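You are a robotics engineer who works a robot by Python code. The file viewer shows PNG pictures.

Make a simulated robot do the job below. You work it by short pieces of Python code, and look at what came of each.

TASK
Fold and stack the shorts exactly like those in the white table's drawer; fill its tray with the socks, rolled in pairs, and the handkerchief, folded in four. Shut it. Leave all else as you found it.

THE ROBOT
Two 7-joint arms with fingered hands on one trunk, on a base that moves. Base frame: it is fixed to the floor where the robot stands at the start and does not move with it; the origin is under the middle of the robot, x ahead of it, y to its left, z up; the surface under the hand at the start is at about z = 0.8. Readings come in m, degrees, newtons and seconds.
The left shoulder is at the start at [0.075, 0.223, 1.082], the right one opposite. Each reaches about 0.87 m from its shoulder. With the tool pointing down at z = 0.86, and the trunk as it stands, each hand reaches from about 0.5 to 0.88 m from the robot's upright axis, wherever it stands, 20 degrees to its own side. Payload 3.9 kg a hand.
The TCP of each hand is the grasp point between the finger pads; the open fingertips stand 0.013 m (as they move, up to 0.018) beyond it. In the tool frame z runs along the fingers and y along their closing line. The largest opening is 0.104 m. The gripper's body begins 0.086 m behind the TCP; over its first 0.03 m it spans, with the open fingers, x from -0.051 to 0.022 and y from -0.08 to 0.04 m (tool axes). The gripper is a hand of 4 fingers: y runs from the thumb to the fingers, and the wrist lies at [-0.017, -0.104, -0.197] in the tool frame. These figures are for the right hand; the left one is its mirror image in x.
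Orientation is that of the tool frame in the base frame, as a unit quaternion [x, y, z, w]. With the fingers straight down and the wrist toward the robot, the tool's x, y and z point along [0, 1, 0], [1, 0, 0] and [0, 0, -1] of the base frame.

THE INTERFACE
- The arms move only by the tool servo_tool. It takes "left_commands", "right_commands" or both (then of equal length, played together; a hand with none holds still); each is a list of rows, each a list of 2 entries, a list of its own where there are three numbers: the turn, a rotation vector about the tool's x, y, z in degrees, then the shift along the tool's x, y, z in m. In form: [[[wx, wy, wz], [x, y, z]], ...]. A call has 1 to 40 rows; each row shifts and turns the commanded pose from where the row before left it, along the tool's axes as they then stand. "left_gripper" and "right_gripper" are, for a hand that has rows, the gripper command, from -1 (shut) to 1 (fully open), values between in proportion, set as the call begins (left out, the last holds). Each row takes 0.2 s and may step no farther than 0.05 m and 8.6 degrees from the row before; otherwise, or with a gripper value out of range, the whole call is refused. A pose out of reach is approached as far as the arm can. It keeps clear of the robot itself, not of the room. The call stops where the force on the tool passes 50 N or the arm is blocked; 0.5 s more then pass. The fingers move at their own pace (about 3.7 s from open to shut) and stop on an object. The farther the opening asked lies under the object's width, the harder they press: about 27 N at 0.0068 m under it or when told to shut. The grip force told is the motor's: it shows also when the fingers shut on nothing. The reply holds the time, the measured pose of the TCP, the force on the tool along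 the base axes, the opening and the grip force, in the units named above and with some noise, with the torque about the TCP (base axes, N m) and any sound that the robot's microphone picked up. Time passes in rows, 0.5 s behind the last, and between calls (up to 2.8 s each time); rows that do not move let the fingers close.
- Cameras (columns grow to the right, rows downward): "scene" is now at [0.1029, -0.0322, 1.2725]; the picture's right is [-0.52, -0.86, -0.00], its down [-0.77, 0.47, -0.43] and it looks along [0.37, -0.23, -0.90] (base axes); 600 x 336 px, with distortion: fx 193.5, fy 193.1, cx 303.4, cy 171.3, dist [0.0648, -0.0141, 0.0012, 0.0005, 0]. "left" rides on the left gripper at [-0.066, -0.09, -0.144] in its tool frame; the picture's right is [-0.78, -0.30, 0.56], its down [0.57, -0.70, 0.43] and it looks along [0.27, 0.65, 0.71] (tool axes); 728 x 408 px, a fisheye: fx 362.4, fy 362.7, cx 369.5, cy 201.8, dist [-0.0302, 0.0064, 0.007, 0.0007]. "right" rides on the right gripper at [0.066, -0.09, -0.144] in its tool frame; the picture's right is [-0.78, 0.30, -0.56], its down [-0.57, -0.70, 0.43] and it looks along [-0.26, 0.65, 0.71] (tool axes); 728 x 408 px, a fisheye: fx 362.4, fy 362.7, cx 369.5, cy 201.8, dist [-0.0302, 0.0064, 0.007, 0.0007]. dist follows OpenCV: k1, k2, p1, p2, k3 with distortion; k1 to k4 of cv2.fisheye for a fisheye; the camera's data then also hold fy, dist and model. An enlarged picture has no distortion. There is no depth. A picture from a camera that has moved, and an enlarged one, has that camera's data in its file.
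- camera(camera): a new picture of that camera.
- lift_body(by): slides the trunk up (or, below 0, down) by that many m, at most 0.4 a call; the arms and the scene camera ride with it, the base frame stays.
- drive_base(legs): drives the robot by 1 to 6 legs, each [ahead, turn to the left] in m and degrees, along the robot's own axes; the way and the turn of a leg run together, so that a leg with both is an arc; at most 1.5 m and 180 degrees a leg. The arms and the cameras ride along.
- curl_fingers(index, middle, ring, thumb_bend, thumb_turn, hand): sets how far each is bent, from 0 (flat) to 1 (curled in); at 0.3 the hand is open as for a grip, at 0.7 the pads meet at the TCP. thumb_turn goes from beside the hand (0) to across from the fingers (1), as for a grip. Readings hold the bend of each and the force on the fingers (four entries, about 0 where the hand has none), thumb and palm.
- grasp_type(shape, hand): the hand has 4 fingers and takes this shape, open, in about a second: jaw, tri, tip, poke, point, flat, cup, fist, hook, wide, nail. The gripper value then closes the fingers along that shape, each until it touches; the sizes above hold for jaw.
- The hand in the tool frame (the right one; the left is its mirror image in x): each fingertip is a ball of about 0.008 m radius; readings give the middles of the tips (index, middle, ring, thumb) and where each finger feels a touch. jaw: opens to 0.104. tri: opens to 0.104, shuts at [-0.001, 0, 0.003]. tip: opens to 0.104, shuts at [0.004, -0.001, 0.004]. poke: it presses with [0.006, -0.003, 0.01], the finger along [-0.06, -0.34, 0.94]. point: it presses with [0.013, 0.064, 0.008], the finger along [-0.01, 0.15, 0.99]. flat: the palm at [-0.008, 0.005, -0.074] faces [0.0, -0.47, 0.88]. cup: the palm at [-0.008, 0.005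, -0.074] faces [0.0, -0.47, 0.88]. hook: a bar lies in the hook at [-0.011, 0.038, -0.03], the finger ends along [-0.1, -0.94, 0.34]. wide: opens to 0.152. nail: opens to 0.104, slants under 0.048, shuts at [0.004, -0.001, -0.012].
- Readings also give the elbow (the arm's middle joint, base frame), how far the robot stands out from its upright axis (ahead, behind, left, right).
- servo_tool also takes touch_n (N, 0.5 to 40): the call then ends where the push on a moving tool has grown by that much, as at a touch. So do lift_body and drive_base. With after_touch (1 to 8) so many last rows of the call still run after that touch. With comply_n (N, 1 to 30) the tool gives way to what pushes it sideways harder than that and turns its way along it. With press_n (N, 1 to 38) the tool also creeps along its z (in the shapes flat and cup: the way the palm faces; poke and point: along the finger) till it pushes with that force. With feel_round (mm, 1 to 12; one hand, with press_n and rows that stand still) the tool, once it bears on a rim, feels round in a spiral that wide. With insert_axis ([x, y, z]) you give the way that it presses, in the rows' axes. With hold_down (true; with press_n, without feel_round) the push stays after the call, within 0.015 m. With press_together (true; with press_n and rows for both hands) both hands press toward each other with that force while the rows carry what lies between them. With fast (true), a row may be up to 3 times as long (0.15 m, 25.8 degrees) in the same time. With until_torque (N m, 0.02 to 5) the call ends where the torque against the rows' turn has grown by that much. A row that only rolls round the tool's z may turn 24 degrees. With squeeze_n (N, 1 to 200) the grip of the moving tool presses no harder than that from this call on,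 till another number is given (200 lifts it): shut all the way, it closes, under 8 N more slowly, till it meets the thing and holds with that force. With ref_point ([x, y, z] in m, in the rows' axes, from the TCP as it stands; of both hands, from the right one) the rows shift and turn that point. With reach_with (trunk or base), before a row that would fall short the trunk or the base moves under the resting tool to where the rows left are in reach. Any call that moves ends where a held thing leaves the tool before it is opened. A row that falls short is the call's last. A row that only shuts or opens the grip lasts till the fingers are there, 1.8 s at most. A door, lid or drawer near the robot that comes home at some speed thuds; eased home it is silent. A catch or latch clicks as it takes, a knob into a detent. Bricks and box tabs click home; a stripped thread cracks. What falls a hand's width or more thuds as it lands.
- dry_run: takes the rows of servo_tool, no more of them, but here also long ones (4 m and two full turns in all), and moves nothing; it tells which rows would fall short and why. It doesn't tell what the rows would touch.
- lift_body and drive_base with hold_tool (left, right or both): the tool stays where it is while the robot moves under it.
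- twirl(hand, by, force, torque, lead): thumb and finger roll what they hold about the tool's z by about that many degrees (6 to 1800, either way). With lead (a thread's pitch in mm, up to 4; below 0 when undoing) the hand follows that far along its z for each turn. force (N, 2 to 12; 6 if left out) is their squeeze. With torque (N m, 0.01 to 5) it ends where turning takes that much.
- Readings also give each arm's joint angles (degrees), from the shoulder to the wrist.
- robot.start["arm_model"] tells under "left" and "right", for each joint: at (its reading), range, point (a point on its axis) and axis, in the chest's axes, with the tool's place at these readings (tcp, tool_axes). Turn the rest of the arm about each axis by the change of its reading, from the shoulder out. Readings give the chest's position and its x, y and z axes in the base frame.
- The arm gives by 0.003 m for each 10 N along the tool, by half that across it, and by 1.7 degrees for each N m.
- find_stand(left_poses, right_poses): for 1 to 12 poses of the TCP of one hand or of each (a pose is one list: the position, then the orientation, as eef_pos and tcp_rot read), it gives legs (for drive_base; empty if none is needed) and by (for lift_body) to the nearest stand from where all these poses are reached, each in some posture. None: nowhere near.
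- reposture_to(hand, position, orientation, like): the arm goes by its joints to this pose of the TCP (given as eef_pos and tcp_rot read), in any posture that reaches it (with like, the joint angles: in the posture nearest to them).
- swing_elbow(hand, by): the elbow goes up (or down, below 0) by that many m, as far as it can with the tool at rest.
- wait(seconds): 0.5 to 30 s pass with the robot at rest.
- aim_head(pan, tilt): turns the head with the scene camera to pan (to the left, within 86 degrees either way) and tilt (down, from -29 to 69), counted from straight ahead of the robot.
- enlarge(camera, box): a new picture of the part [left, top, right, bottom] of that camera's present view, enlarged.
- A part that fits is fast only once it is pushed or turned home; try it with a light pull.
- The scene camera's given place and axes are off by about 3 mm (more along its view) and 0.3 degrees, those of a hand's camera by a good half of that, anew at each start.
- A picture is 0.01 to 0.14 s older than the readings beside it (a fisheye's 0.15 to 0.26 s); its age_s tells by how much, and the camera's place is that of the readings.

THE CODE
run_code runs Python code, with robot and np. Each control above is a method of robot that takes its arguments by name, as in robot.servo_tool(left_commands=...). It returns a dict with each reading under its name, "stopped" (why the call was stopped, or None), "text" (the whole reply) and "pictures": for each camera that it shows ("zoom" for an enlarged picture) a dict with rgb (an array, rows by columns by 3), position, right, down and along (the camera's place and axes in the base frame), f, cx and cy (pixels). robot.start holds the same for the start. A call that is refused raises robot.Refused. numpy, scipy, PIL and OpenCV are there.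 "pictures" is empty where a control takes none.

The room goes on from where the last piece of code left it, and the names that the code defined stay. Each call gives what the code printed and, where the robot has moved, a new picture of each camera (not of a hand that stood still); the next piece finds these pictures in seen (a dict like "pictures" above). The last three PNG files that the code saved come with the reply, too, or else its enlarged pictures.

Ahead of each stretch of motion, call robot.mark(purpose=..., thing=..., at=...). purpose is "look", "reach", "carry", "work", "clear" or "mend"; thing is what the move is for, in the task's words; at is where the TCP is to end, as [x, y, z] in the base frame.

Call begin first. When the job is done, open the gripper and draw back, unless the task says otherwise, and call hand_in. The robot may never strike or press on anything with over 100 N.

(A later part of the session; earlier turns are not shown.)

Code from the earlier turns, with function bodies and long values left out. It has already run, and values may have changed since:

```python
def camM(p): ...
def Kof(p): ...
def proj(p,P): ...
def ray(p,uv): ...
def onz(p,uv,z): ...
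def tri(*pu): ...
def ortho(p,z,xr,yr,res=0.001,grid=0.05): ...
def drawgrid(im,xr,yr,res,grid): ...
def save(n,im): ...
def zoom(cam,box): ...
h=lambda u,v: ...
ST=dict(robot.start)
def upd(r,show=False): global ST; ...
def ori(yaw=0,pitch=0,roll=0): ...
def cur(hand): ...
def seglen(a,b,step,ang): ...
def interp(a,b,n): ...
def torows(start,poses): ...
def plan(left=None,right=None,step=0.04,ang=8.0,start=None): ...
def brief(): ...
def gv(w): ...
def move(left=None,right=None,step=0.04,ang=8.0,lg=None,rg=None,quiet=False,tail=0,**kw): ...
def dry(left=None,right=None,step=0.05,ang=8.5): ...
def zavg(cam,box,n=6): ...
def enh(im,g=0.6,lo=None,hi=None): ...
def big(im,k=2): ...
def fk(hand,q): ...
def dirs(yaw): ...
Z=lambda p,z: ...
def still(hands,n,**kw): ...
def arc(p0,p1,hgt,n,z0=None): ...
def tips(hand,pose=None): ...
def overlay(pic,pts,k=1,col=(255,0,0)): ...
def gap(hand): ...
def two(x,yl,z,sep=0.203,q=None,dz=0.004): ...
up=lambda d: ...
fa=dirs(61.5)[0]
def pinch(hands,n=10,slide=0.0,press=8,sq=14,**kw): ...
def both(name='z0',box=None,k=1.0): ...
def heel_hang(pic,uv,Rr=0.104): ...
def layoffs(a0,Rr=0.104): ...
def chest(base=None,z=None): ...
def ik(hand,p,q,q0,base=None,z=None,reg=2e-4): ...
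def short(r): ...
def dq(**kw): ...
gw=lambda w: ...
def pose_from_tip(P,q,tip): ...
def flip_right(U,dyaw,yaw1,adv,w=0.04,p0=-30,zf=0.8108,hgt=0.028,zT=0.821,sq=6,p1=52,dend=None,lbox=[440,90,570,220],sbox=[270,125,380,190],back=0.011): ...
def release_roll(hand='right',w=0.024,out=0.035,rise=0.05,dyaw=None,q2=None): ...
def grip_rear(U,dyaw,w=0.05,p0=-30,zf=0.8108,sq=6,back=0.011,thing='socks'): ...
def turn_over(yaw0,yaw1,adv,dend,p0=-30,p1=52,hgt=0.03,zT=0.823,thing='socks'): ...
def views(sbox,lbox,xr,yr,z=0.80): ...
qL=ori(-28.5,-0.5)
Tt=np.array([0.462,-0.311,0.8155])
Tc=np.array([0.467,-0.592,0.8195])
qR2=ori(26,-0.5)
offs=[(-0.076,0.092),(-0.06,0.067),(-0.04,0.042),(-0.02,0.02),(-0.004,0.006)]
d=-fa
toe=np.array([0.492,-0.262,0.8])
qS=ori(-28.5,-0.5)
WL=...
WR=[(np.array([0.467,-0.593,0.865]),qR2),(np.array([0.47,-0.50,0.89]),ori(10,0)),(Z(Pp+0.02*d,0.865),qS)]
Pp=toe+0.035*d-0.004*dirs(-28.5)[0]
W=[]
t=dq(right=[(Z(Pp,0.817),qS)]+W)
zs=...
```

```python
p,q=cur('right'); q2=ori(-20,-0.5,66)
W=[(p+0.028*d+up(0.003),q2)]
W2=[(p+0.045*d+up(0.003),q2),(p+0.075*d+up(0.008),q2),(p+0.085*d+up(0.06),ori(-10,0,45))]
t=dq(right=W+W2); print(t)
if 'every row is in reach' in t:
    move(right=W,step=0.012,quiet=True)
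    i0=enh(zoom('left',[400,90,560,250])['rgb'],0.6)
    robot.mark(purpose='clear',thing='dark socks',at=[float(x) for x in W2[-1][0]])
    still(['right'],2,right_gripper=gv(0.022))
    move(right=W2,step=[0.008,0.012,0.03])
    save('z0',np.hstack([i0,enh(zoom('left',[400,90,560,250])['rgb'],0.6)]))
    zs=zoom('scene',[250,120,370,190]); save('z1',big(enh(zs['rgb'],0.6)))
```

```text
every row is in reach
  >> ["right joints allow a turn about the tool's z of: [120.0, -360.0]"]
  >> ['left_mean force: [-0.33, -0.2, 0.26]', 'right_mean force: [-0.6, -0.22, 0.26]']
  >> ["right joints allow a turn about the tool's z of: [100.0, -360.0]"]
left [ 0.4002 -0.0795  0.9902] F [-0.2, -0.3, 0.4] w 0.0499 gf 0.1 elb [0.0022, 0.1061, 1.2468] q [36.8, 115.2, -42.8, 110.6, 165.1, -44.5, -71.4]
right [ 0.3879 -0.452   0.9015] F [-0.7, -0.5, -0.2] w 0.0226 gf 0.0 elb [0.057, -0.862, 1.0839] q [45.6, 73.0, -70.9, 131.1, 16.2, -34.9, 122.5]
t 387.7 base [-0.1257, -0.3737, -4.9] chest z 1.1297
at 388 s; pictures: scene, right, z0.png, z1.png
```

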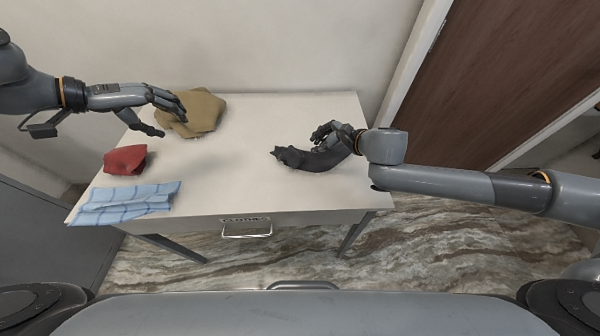

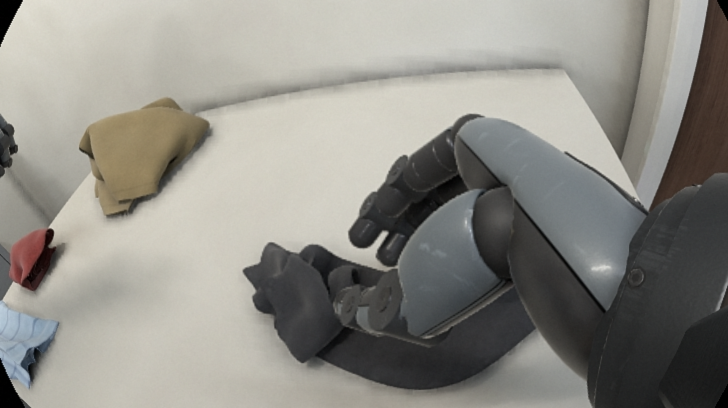

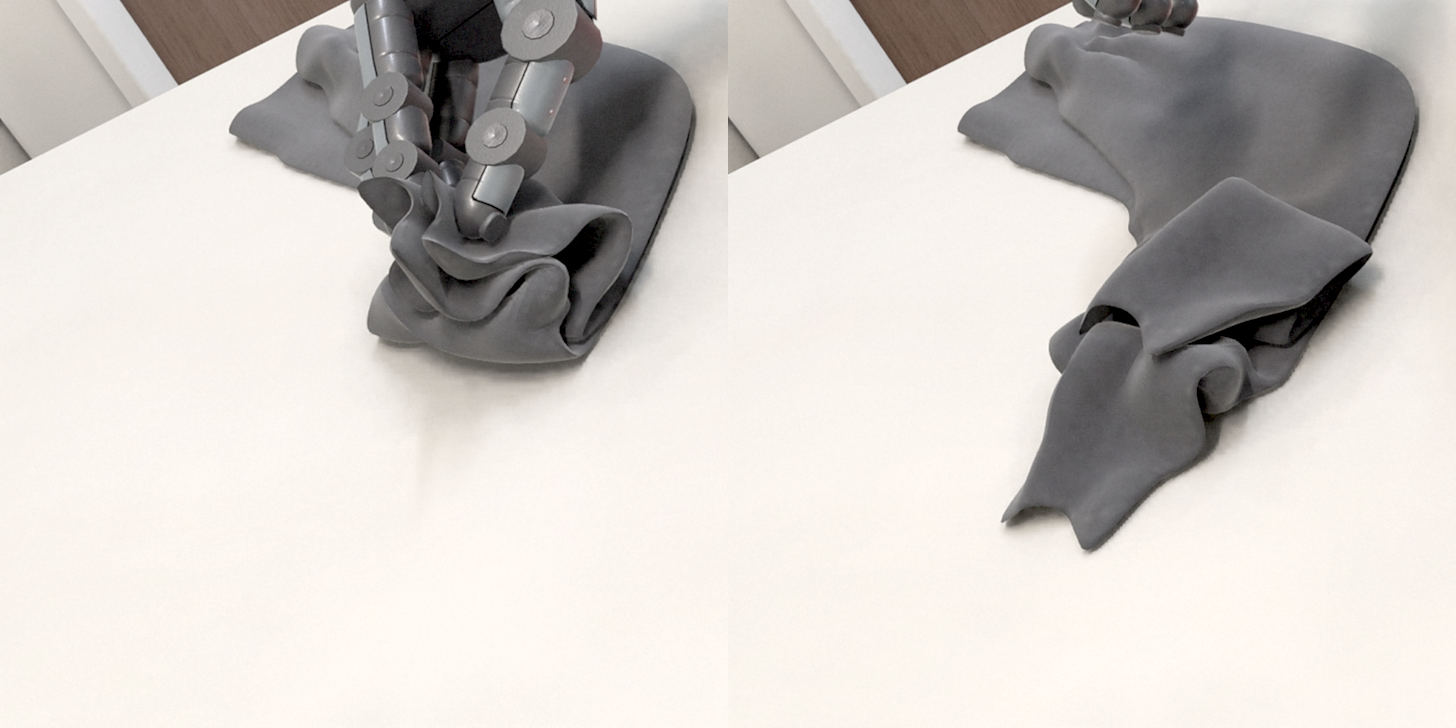

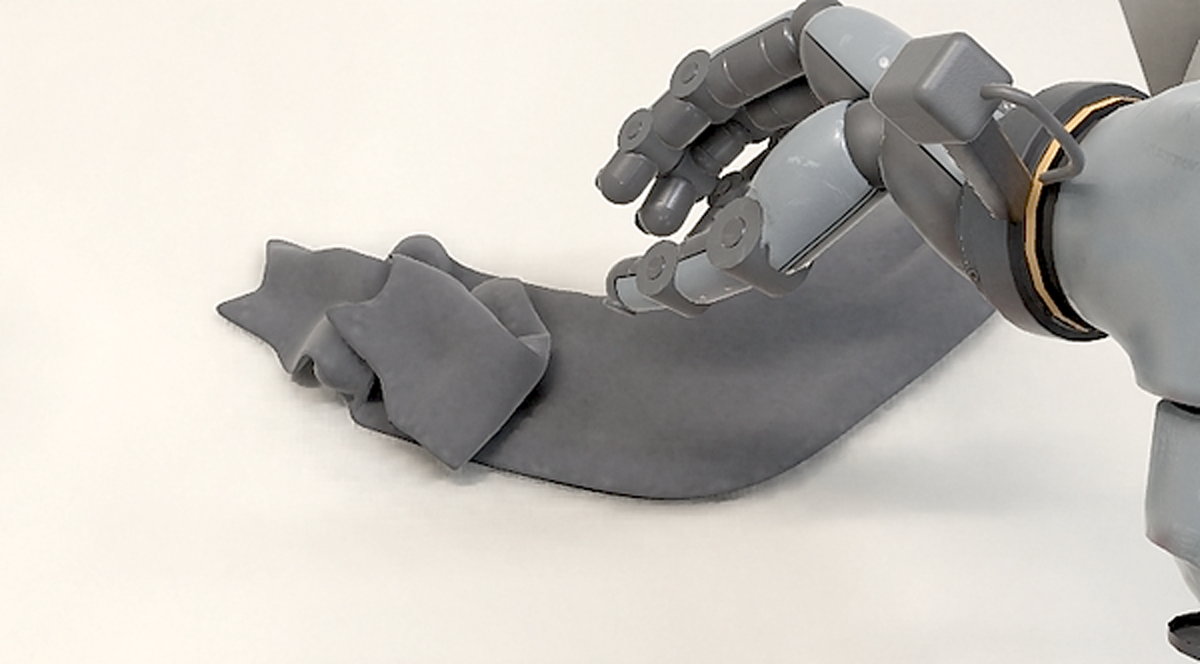

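```python
zs=zoom('scene',[255,125,345,185]); zl=zoom('left',[420,110,560,250]); zr=zoom('right',[225,225,385,385])
xr=(0.34,0.54); yr=(-0.46,-0.24)
save('z0',np.hstack([enh(ortho(p_,0.812,xr,yr,0.0005,0.02),0.6) for p_ in (zs,zl,zr)]))
save('z1',np.hstack([enh(zl['rgb'],0.6),enh(zr['rgb'],0.6)]))
```

```text
at 388 s; pictures: z0.png, z1.png
```

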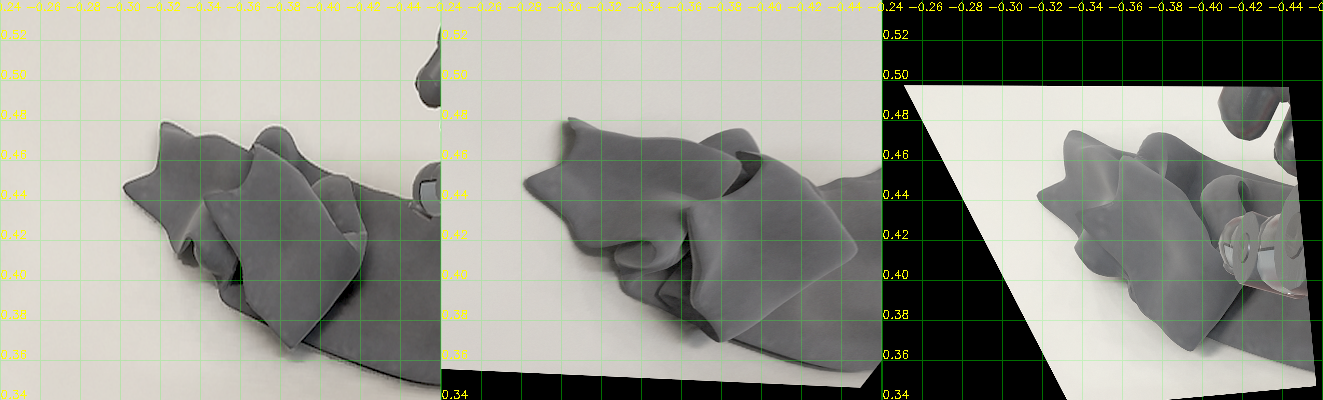

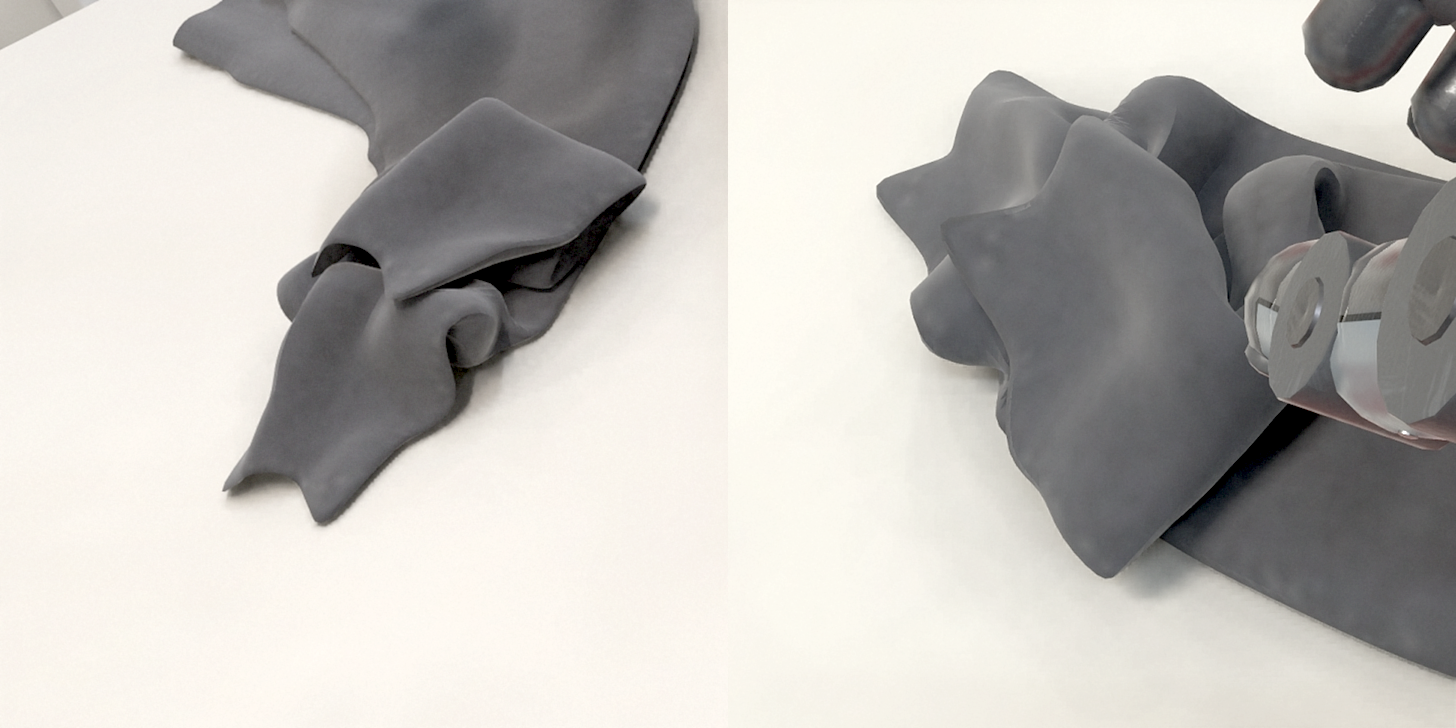

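```python
def two_tip_pose(Fp,Tp,yaw):
    # finger-line point and thumb point -> TCP pose, opening
    v=np.array(Fp)-np.array(Tp); L_=np.linalg.norm(v); pitch=np.degrees(np.arcsin(v[2]/L_)); q=ori(yaw,pitch)
    return ((np.array(Fp)+np.array(Tp))/2-q.apply([0,0,0.004]),q),L_-0.016,pitch
yaw0=61.5; u=dirs(yaw0)[0]
T0=np.array([0.417,-0.378,0.843]); F0=Z(T0+0.096*u,0.8108)
T1=Z(T0,0.8265); F1=Z(T0+0.024*u,0.8108)
Ws=[]
for t in np.linspace(0,1,5):
    Ps,w_,pi_=two_tip_pose(F0+(F1-F0)*t,T0+(T1-T0)*t,yaw0); Ws.append(Ps); print(np.round(Ps[0],4),round(w_,3),round(pi_,1))
w0=two_tip_pose(F0,T0,yaw0)[1]
W0=[(Ws[0][0]+up(0.06)-0.015*u,ori(45,-10)),(Ws[0][0]+up(0.02),Ws[0][1]),Ws[0]]
t=dq(right=W0+Ws[1:]); print(t)
if 'every row is in reach' in t:
    robot.mark(purpose='reach',thing='dark socks, toes',at=[float(x) for x in Ws[0][0]])
    move(right=W0,step=[0.03,0.018,0.01],rg=gv(w0),quiet=True); print(tips('right'))
    i0=enh(zoom('left',[400,90,560,250])['rgb'],0.6)
    robot.mark(purpose='work',thing='dark socks',at=[float(x) for x in Ws[-1][0]])
    move(right=Ws[1:],step=np.linalg.norm(Ws[1][0]-Ws[0][0])/3*1.1,rg=-1,squeeze_n=6,tail=2); print(tips('right'),gap('right'))
    save('z0',np.hstack([i0,enh(zoom('left',[400,90,560,250])['rgb'],0.6)]))
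    zs=zoom('scene',[250,120,370,190]); save('z1',big(enh(zs['rgb'],0.6)))
```

```text
[ 0.4405 -0.3347  0.8307] 0.085 -18.5
[ 0.4363 -0.3425  0.8286] 0.067 -19.8
[ 0.432  -0.3503  0.8265] 0.049 -21.8
[ 0.4278 -0.358   0.8243] 0.03 -25.3
[ 0.4238 -0.3655  0.822 ] 0.013 -33.2
every row is in reach
  >> ["right joints allow a turn about the tool's z of: [120.0, -50.0]"]
[[ 0.4517 -0.2899  0.8124]
 [ 0.4714 -0.2993  0.8117]
 [ 0.4915 -0.3098  0.8143]
 [ 0.416  -0.3786  0.8443]]
  >> ['left_mean force: [-0.23, -0.13, 0.41]', 'right_mean force: [-0.36, -0.31, -0.19]', "right joints allow a turn about the tool's z of: [100.0, -40.0]"]
left [ 0.4002 -0.0798  0.9906] F [-0.2, -0.1, 0.3] w 0.0499 gf 0.0 elb [0.0022, 0.1061, 1.2468] q [36.9, 115.3, -42.8, 110.6, 165.2, -44.6, -71.3]
right [ 0.4239 -0.3649  0.8216] F [-0.2, -0.3, -0.1] w 0.0 gf 0.7 elb [0.2358, -0.6131, 1.1579] q [92.5, 21.8, -95.0, 77.2, 98.4, -65.8, 5.2]
t 394.3 base [-0.1256, -0.3737, -4.9] chest z 1.1289
[[ 0.4194 -0.3601  0.8151]
 [ 0.4344 -0.3678  0.8149]
 [ 0.4516 -0.3755  0.8176]
 [ 0.4171 -0.3788  0.8261]] [0.0218 0.0234]
at 395 s; pictures: scene, right, z0.png, z1.png
```

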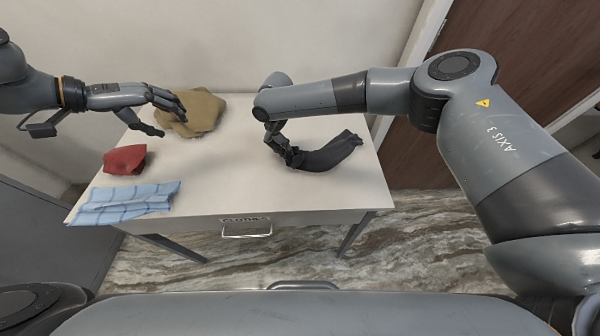

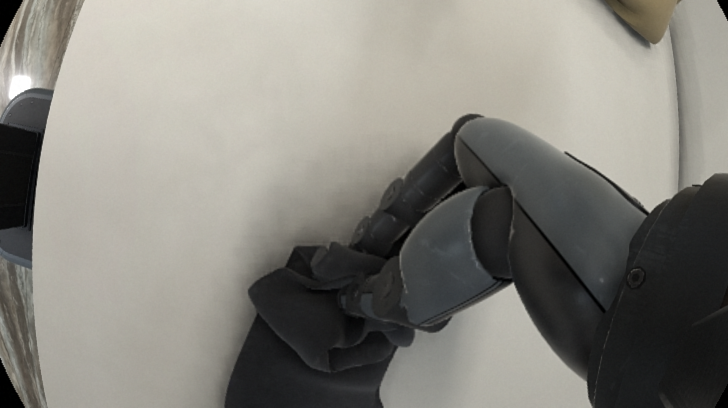

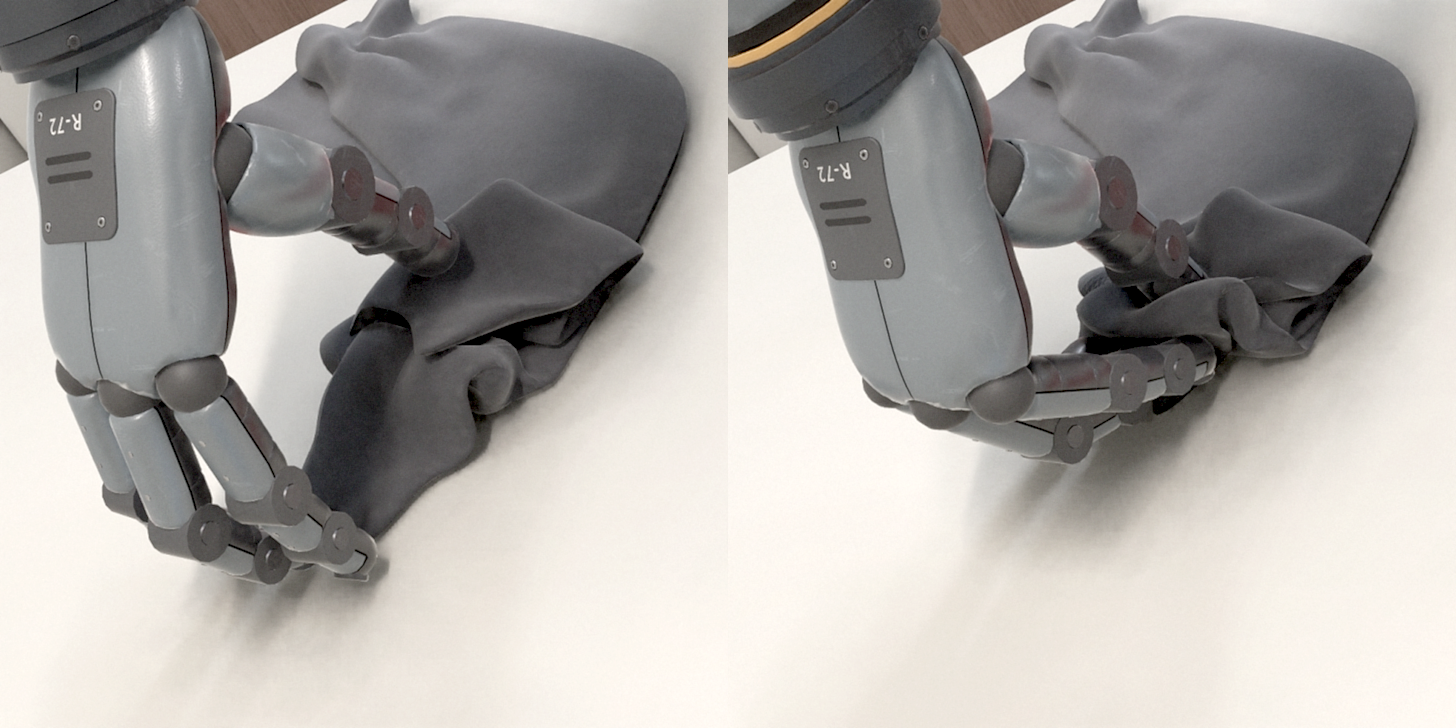

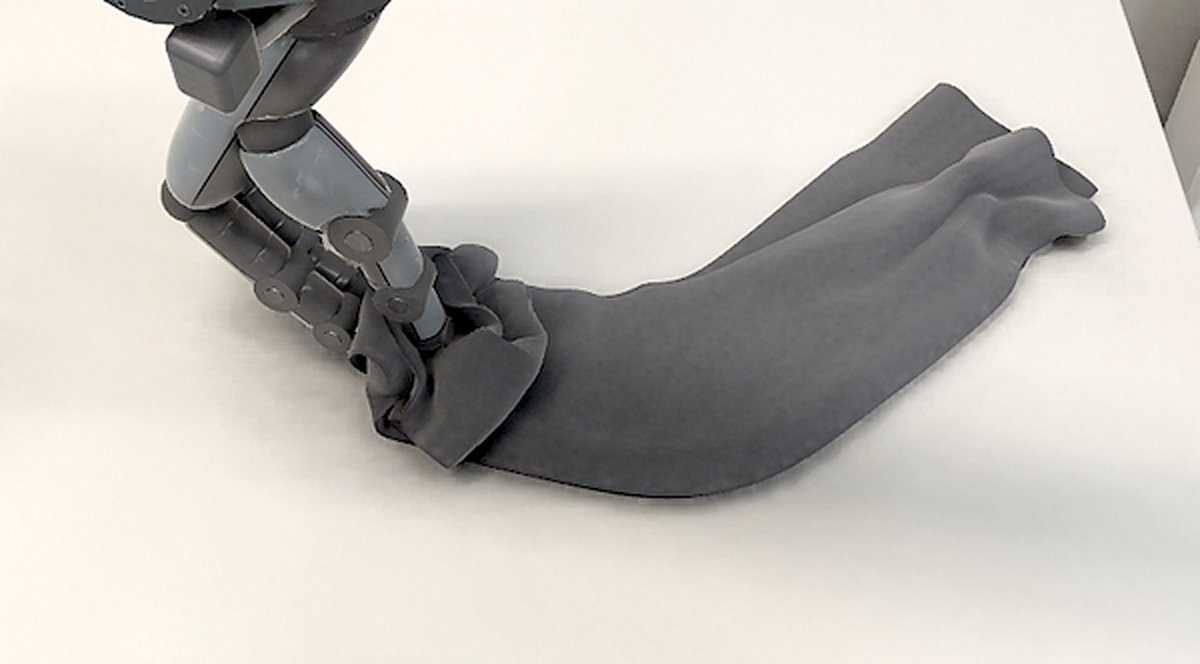

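```python
still(['right'],2); print(gap('right'),ST['right_grip_force'])
if turn_over(61.5,80,0.078,-108,p0=-33,p1=55,hgt=0.03,zT=0.824,thing='dark socks'):
    save('z0',enh(zoom('left',[400,70,560,230])['rgb'],0.6))
    zs=zoom('scene',[250,120,370,190]); save('z1',big(enh(zs['rgb'],0.6)))
```

```text
>> ['left_mean force: [-0.26, -0.11, 0.39]', 'right_mean force: [-0.27, -0.15, -0.14]']
[0.0206 0.0217] 6.0
every row is in reach
  >> ["right joints allow a turn about the tool's z of: [80.0, -120.0]"]
left [ 0.4002 -0.0799  0.9907] F [-0.6, -0.4, 0.1] w 0.0499 gf 0.0 elb [0.0022, 0.1061, 1.2468] q [36.9, 115.2, -42.8, 110.6, 165.1, -44.5, -71.3]
right [ 0.3936 -0.4484  0.839 ] F [-0.3, -0.4, 0.5] w 0.0 gf 6.3 elb [0.05, -0.7849, 0.9392] q [23.8, 42.0, -29.2, 89.8, 139.6, -57.0, -89.6]
t 400.1 base [-0.1256, -0.3737, -4.9] chest z 1.1295
at 400 s; pictures: scene, right, z0.png, z1.png
```

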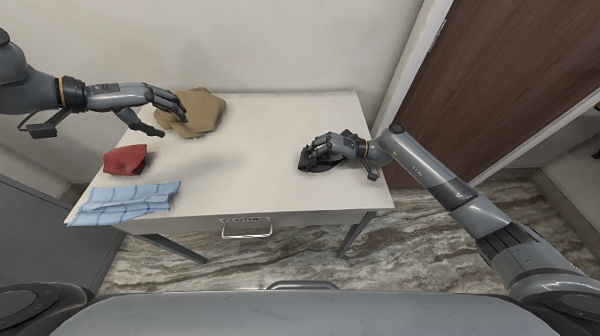

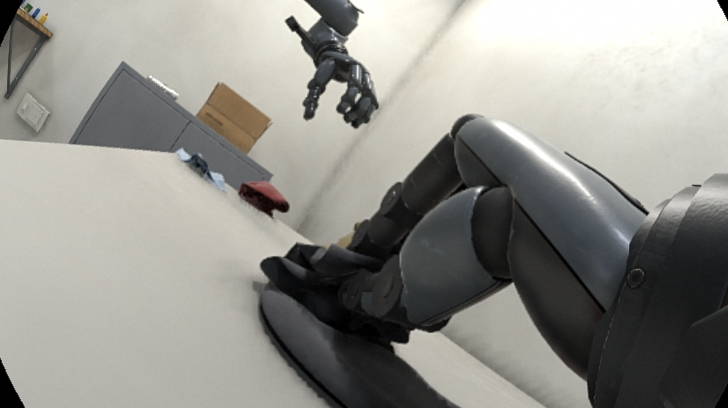

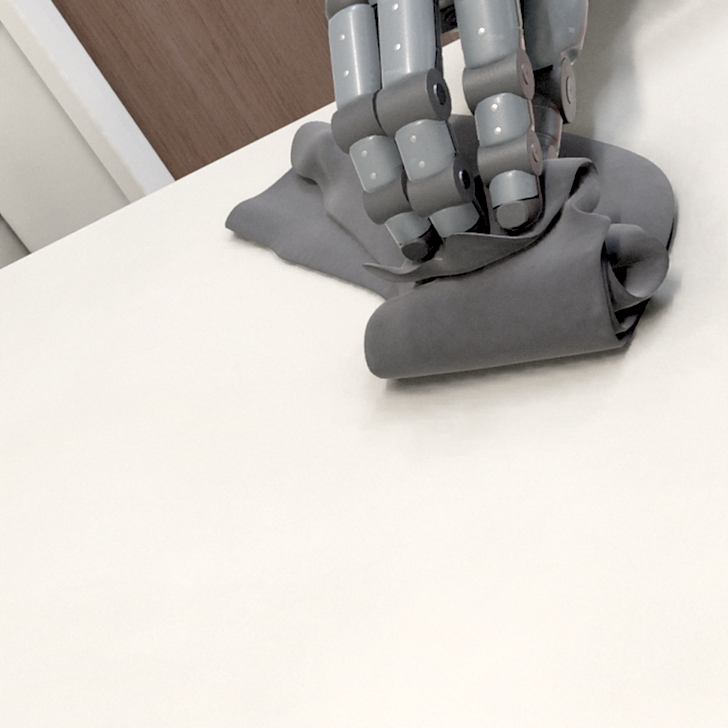

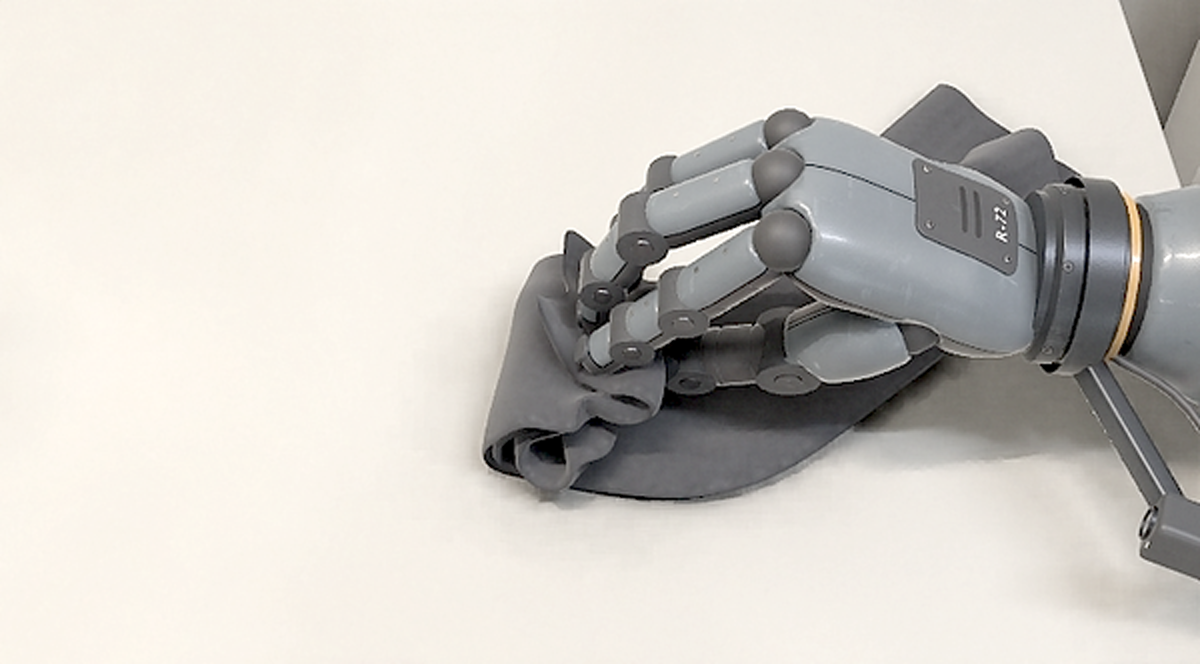

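```python
robot.mark(purpose='clear',thing='dark socks',at=[0.39,-0.485,0.90])
release_roll(w=0.026,out=0.035,q2=ori(80,45))
def views(sbox,lbox,xr,yr,z=0.80,g=0.6):
    zs=zoom('scene',sbox); zl=zoom('left',lbox)
    a=ortho(zs,z,xr,yr,0.0005,0.02); b=ortho(zl,z,xr,yr,0.0005,0.02)
    save('z0',enh(np.hstack([a,b]),g)); save('z1',big(enh(zs['rgb'],g))); save('z2',enh(zl['rgb'],g)); return zs,zl
zs,zl=views([270,120,380,185],[420,60,570,210],(0.32,0.56),(-0.68,-0.34))
```

```text
>> ["right joints allow a turn about the tool's z of: [80.0, -130.0]"]
[[ 0.389  -0.4271  0.8612]
 [ 0.4095 -0.4302  0.8628]
 [ 0.4266 -0.4371  0.8636]
 [ 0.393  -0.4538  0.8268]]
  >> ["right joints allow a turn about the tool's z of: [40.0, -140.0]"]
left [ 0.4002 -0.08    0.9907] F [-0.5, -0.5, 0.0] w 0.0499 gf 0.0 elb [0.0022, 0.1061, 1.2468] q [36.9, 115.3, -42.8, 110.6, 165.2, -44.6, -71.3]
right [ 0.3871 -0.4852  0.8971] F [-0.5, -0.1, -0.4] w 0.0252 gf 0.0 elb [0.044, -0.834, 0.9949] q [27.1, 56.4, -28.9, 103.0, 137.1, -51.9, -75.4]
t 402.7 base [-0.1256, -0.3737, -4.9] chest z 1.1289
at 403 s; pictures: scene, right, z0.png, z1.png, z2.png
```

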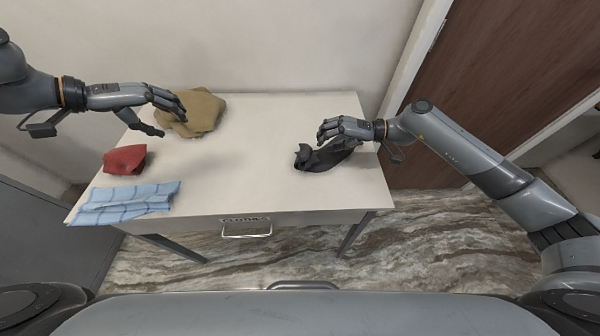

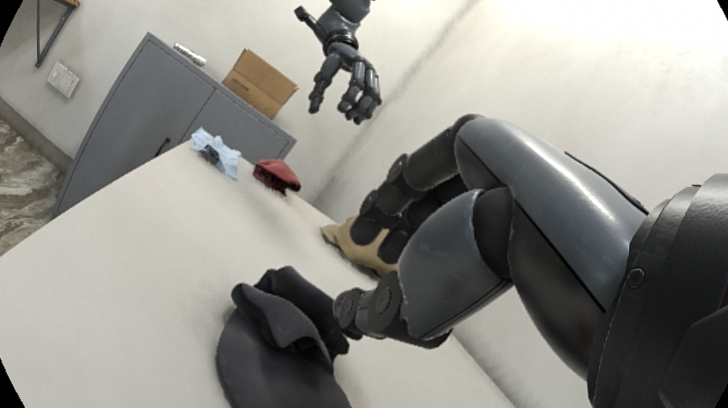

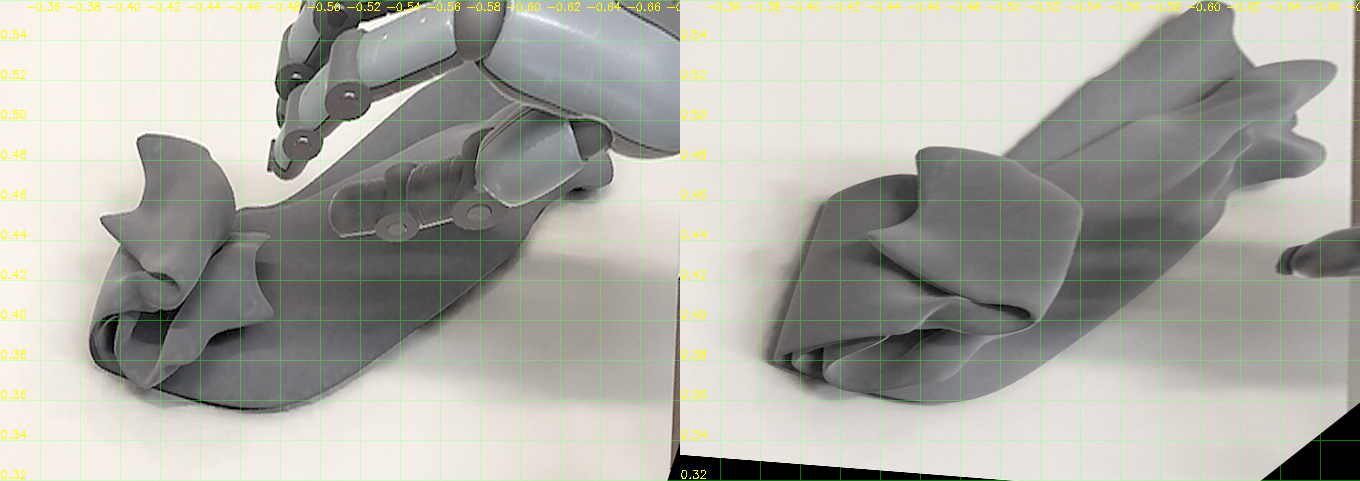

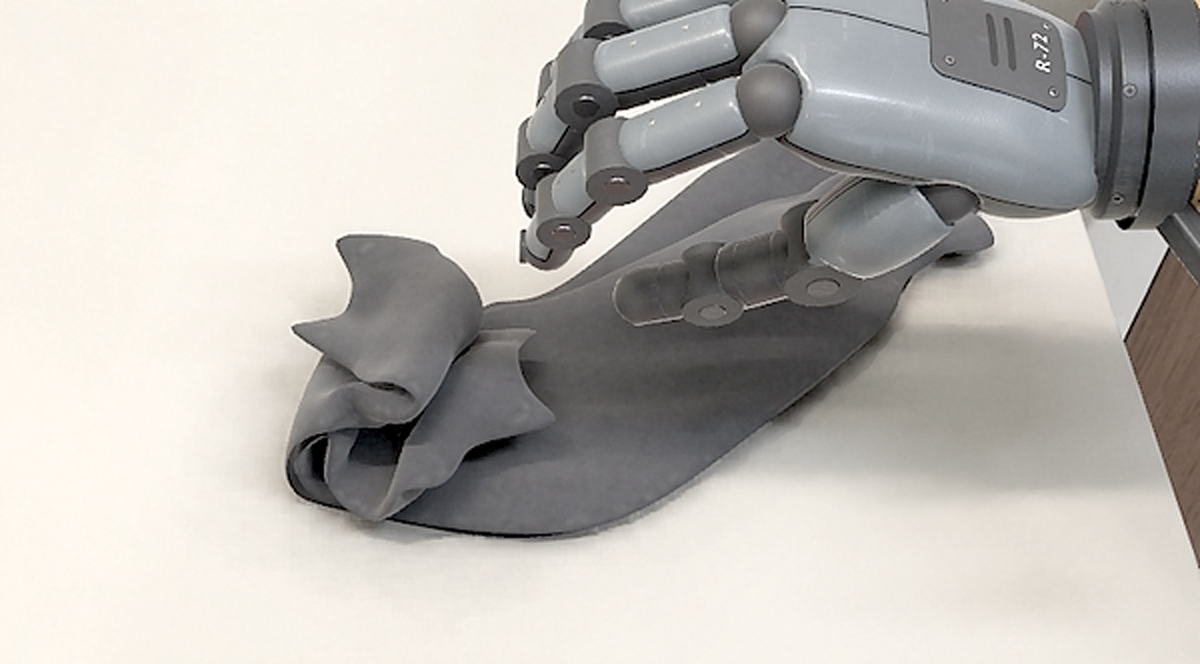

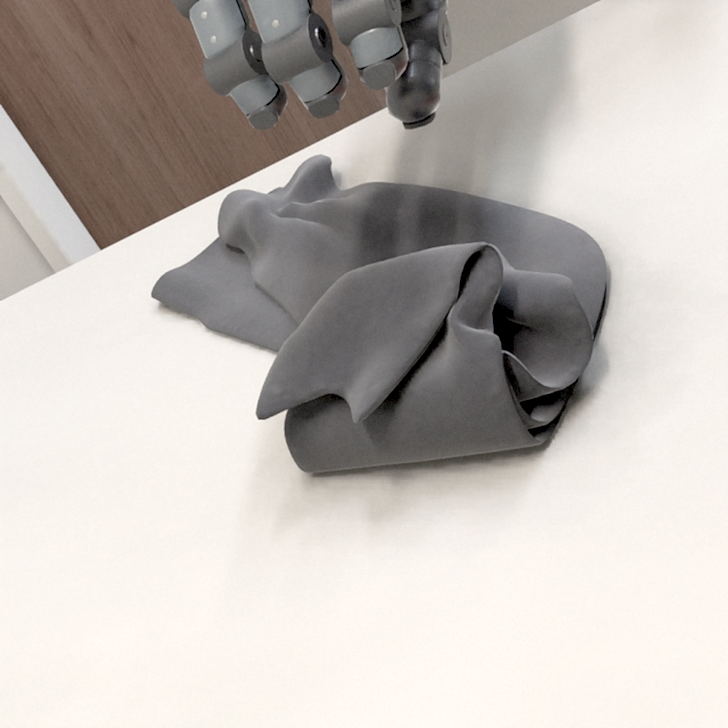

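```python
if grip_rear(np.array([0.416,-0.397,0.8]),-108,w=0.056,p0=-38,thing='dark socks'):
    i0=enh(zoom('left',[420,60,570,210])['rgb'],0.6)
    if turn_over(72,108,0.092,-82,p0=-38,p1=54,hgt=0.03,zT=0.823,thing='dark socks'):
        save('z0',np.hstack([i0,enh(zoom('left',[420,60,570,210])['rgb'],0.6)]))
        zs=zoom('scene',[270,120,380,185]); save('z1',big(enh(zs['rgb'],0.6)))
```

```text
every row is in reach
  >> ["right joints allow a turn about the tool's z of: [130.0, -50.0]"]
  >> ["right joints allow a turn about the tool's z of: [140.0, -60.0]"]
[[ 0.3916 -0.4237  0.8156]
 [ 0.4084 -0.4294  0.8139]
 [ 0.4278 -0.4342  0.8192]
 [ 0.3937 -0.4439  0.8313]] [0.0257 0.0271]
every row is in reach
  >> ["right joints allow a turn about the tool's z of: [270.0, -10.0]"]
left [ 0.4    -0.08    0.9907] F [-0.3, -0.3, 0.2] w 0.0499 gf 0.1 elb [0.0022, 0.1061, 1.2468] q [36.9, 115.2, -42.8, 110.6, 165.1, -44.5, -71.4]
right [ 0.4028 -0.5274  0.8408] F [-0.5, -0.6, -0.5] w 0.0 gf 5.8 elb [0.1601, -0.7291, 0.9949] q [48.9, 32.8, -33.5, 44.3, 140.8, -104.6, -97.6]
t 413.9 base [-0.1256, -0.3737, -4.9] chest z 1.1297
at 414 s; pictures: scene, right, z0.png, z1.png
```

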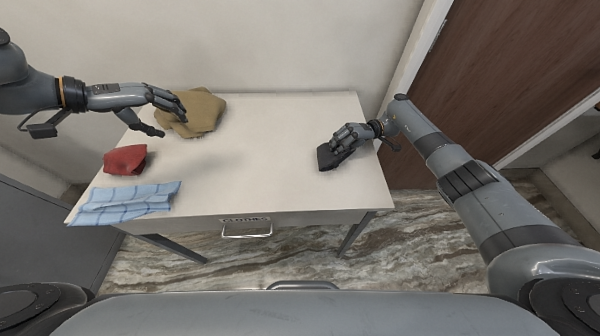

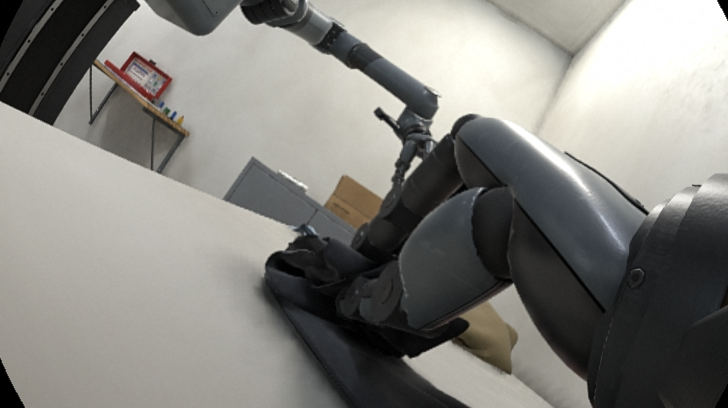

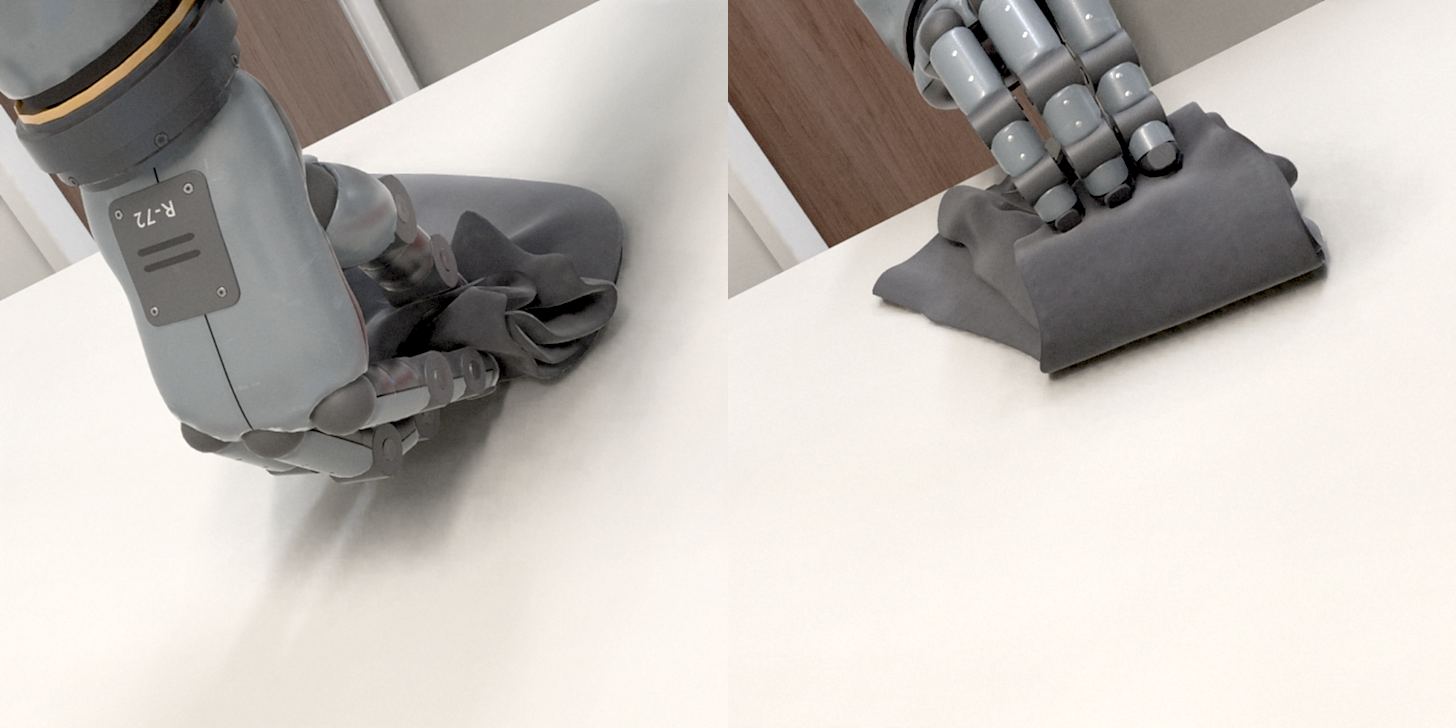

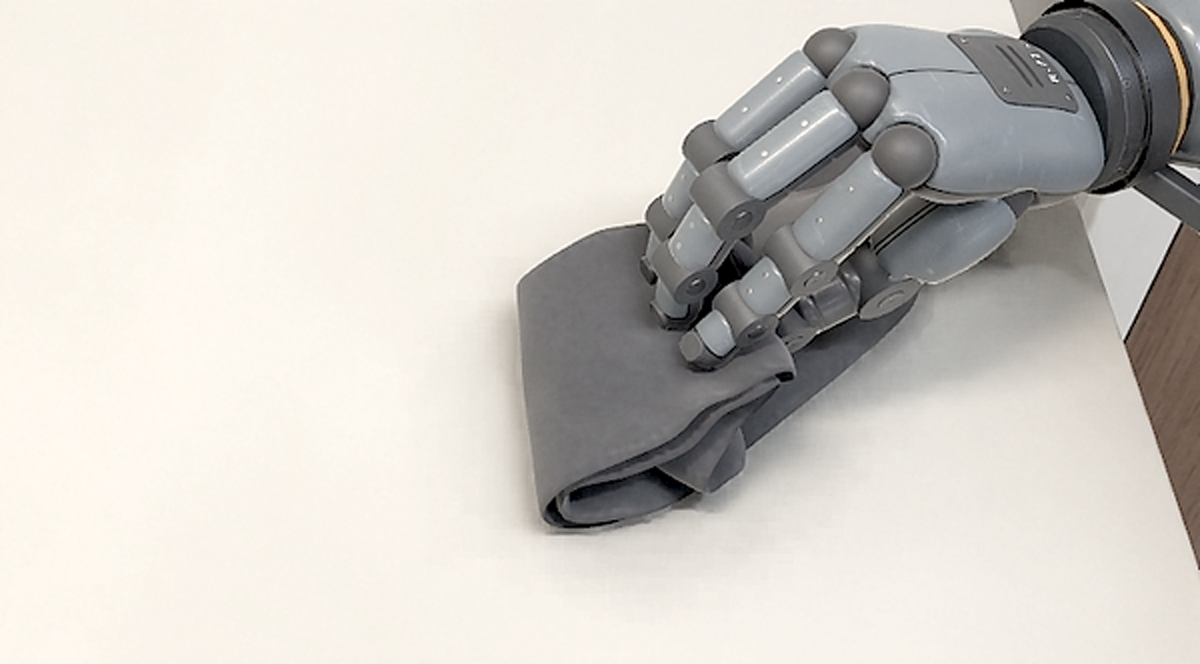

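```python
robot.mark(purpose='clear',thing='dark socks',at=[0.41,-0.56,0.90])
release_roll(w=0.028,out=0.03,q2=ori(100,40))
zs,zl=views([280,115,390,180],[420,50,570,200],(0.32,0.56),(-0.70,-0.38))
```

```text
>> ["right joints allow a turn about the tool's z of: [270.0, -10.0]"]
[[ 0.3885 -0.5107  0.8643]
 [ 0.4072 -0.5037  0.8636]
 [ 0.4271 -0.5008  0.8661]
 [ 0.4056 -0.5326  0.8278]]
  >> ["right joints allow a turn about the tool's z of: [80.0, -100.0]"]
left [ 0.4    -0.08    0.9908] F [-0.2, -0.3, 0.1] w 0.0499 gf 0.1 elb [0.0022, 0.1061, 1.2468] q [36.9, 115.2, -42.8, 110.6, 165.2, -44.6, -71.3]
right [ 0.4115 -0.5592  0.8981] F [-0.8, -0.3, -0.4] w 0.0278 gf 0.1 elb [0.1179, -0.8018, 1.025] q [45.0, 50.2, -33.6, 72.3, 139.6, -87.5, -84.1]
t 416.8 base [-0.1256, -0.3737, -4.9] chest z 1.1295
at 417 s; pictures: scene, right, z0.png, z1.png, z2.png
```

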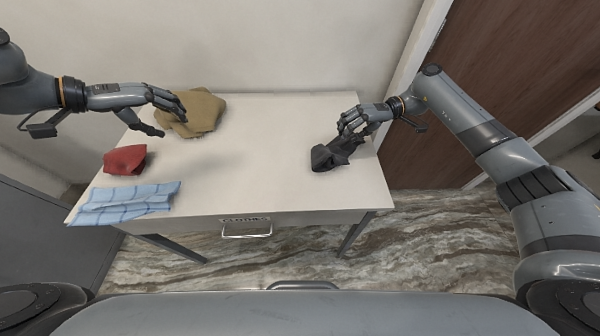

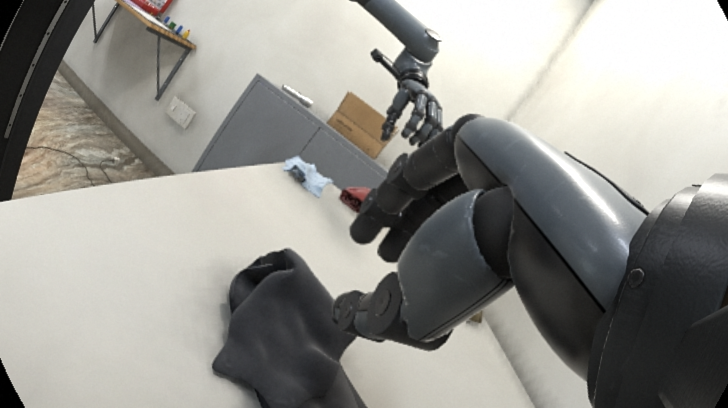

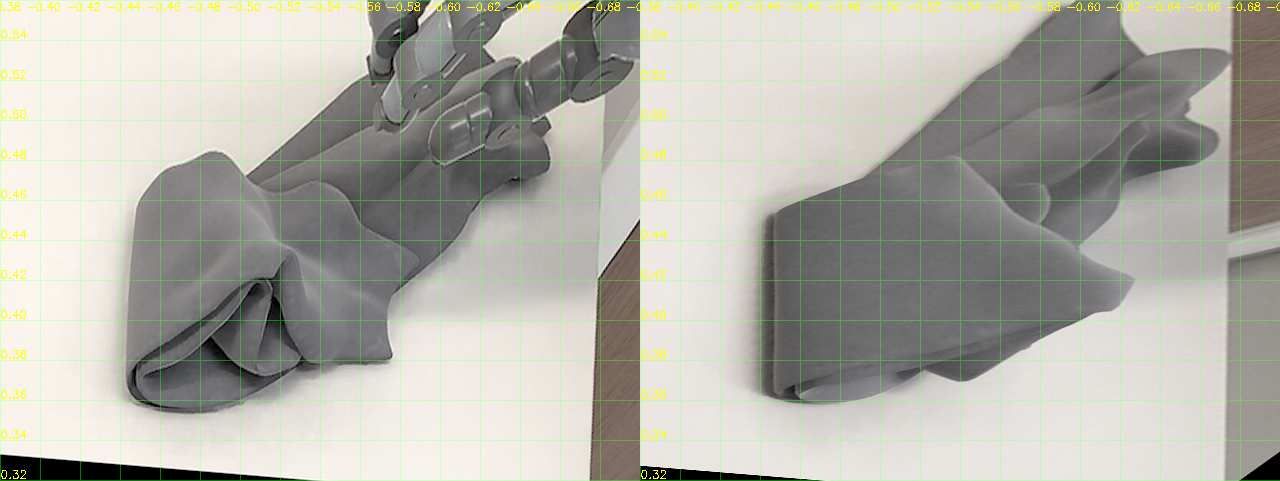

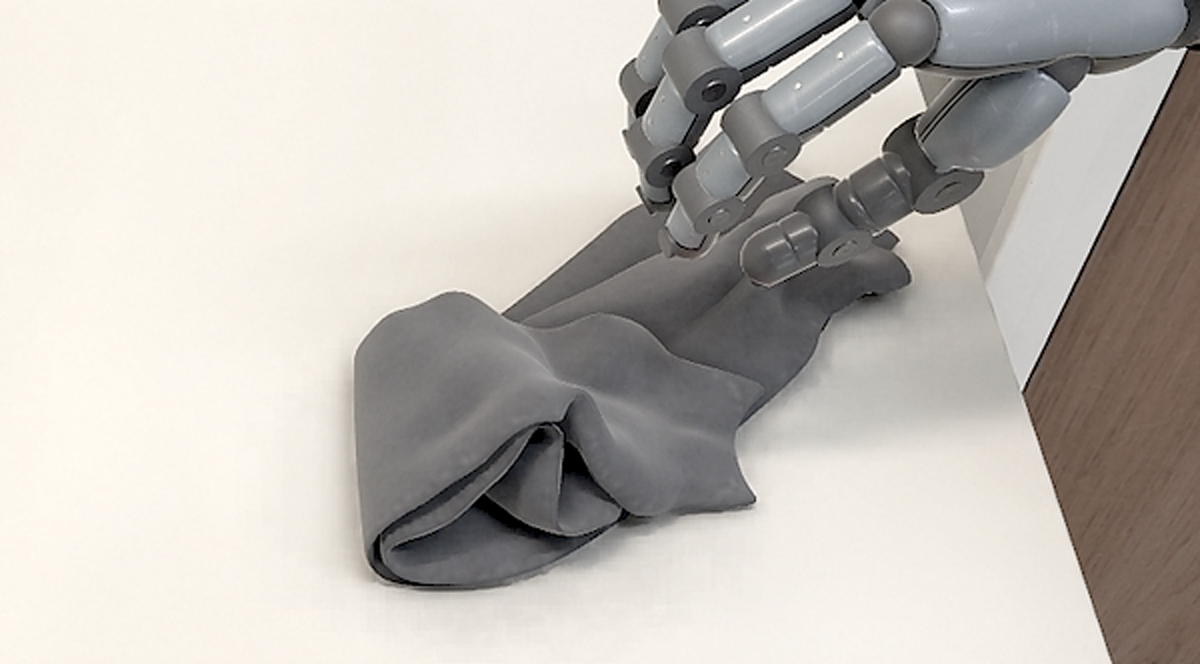

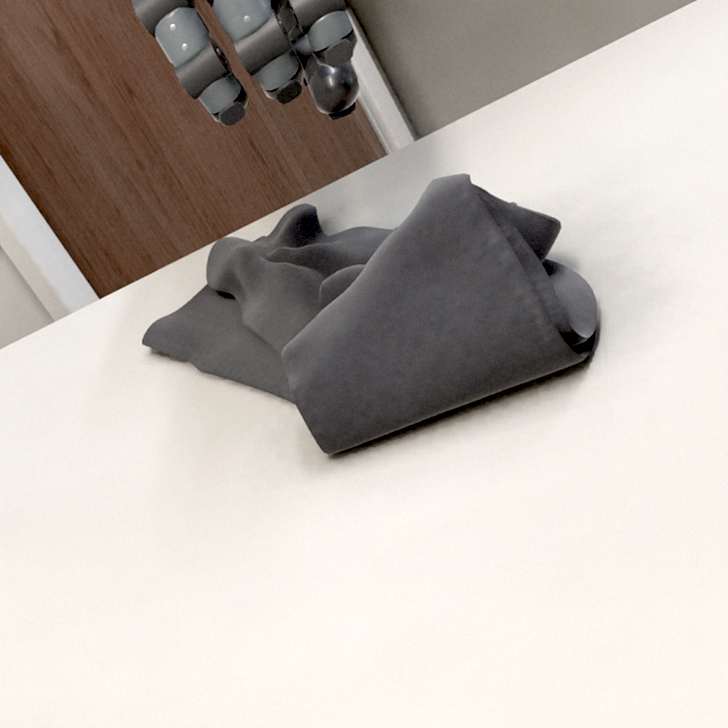

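```python
pR=robot.camera(camera='right')['pictures']['right']
zr=zoom('right',[190,228,370,408]); save('z0',enh(zr['rgb'],0.55))
print(tri((zs,h(754,503)),(pR,(214,369))), tri((zs,h(754,503)),(zl,(559,220))), tri((pR,(214,369)),(zl,(559,220))))
for z in (0.805,0.815): print(z,onz(zs,[h(754,503),h(735,432),h(763,388)],z))
print('peak',tri((zs,h(578,392)),(zl,(468,176))))
```

```text
(array([ 0.3789, -0.5743,  0.8022]), [0.0002, 0.0002]) (array([ 0.3804, -0.5761,  0.7885]), [0.0072, 0.0072]) (array([ 0.3761, -0.563 ,  0.7905]), [0.0031, 0.0031])
0.805 [[ 0.3771 -0.5732  0.805 ]
 [ 0.4075 -0.5734  0.805 ]
 [ 0.426  -0.5873  0.805 ]]
0.815 [[ 0.3699 -0.5696  0.815 ]
 [ 0.3997 -0.5698  0.815 ]
 [ 0.4178 -0.5834  0.815 ]]
peak (array([ 0.3858, -0.5093,  0.8528]), [0.0034, 0.0034])
at 417 s; pictures: z0.png
```

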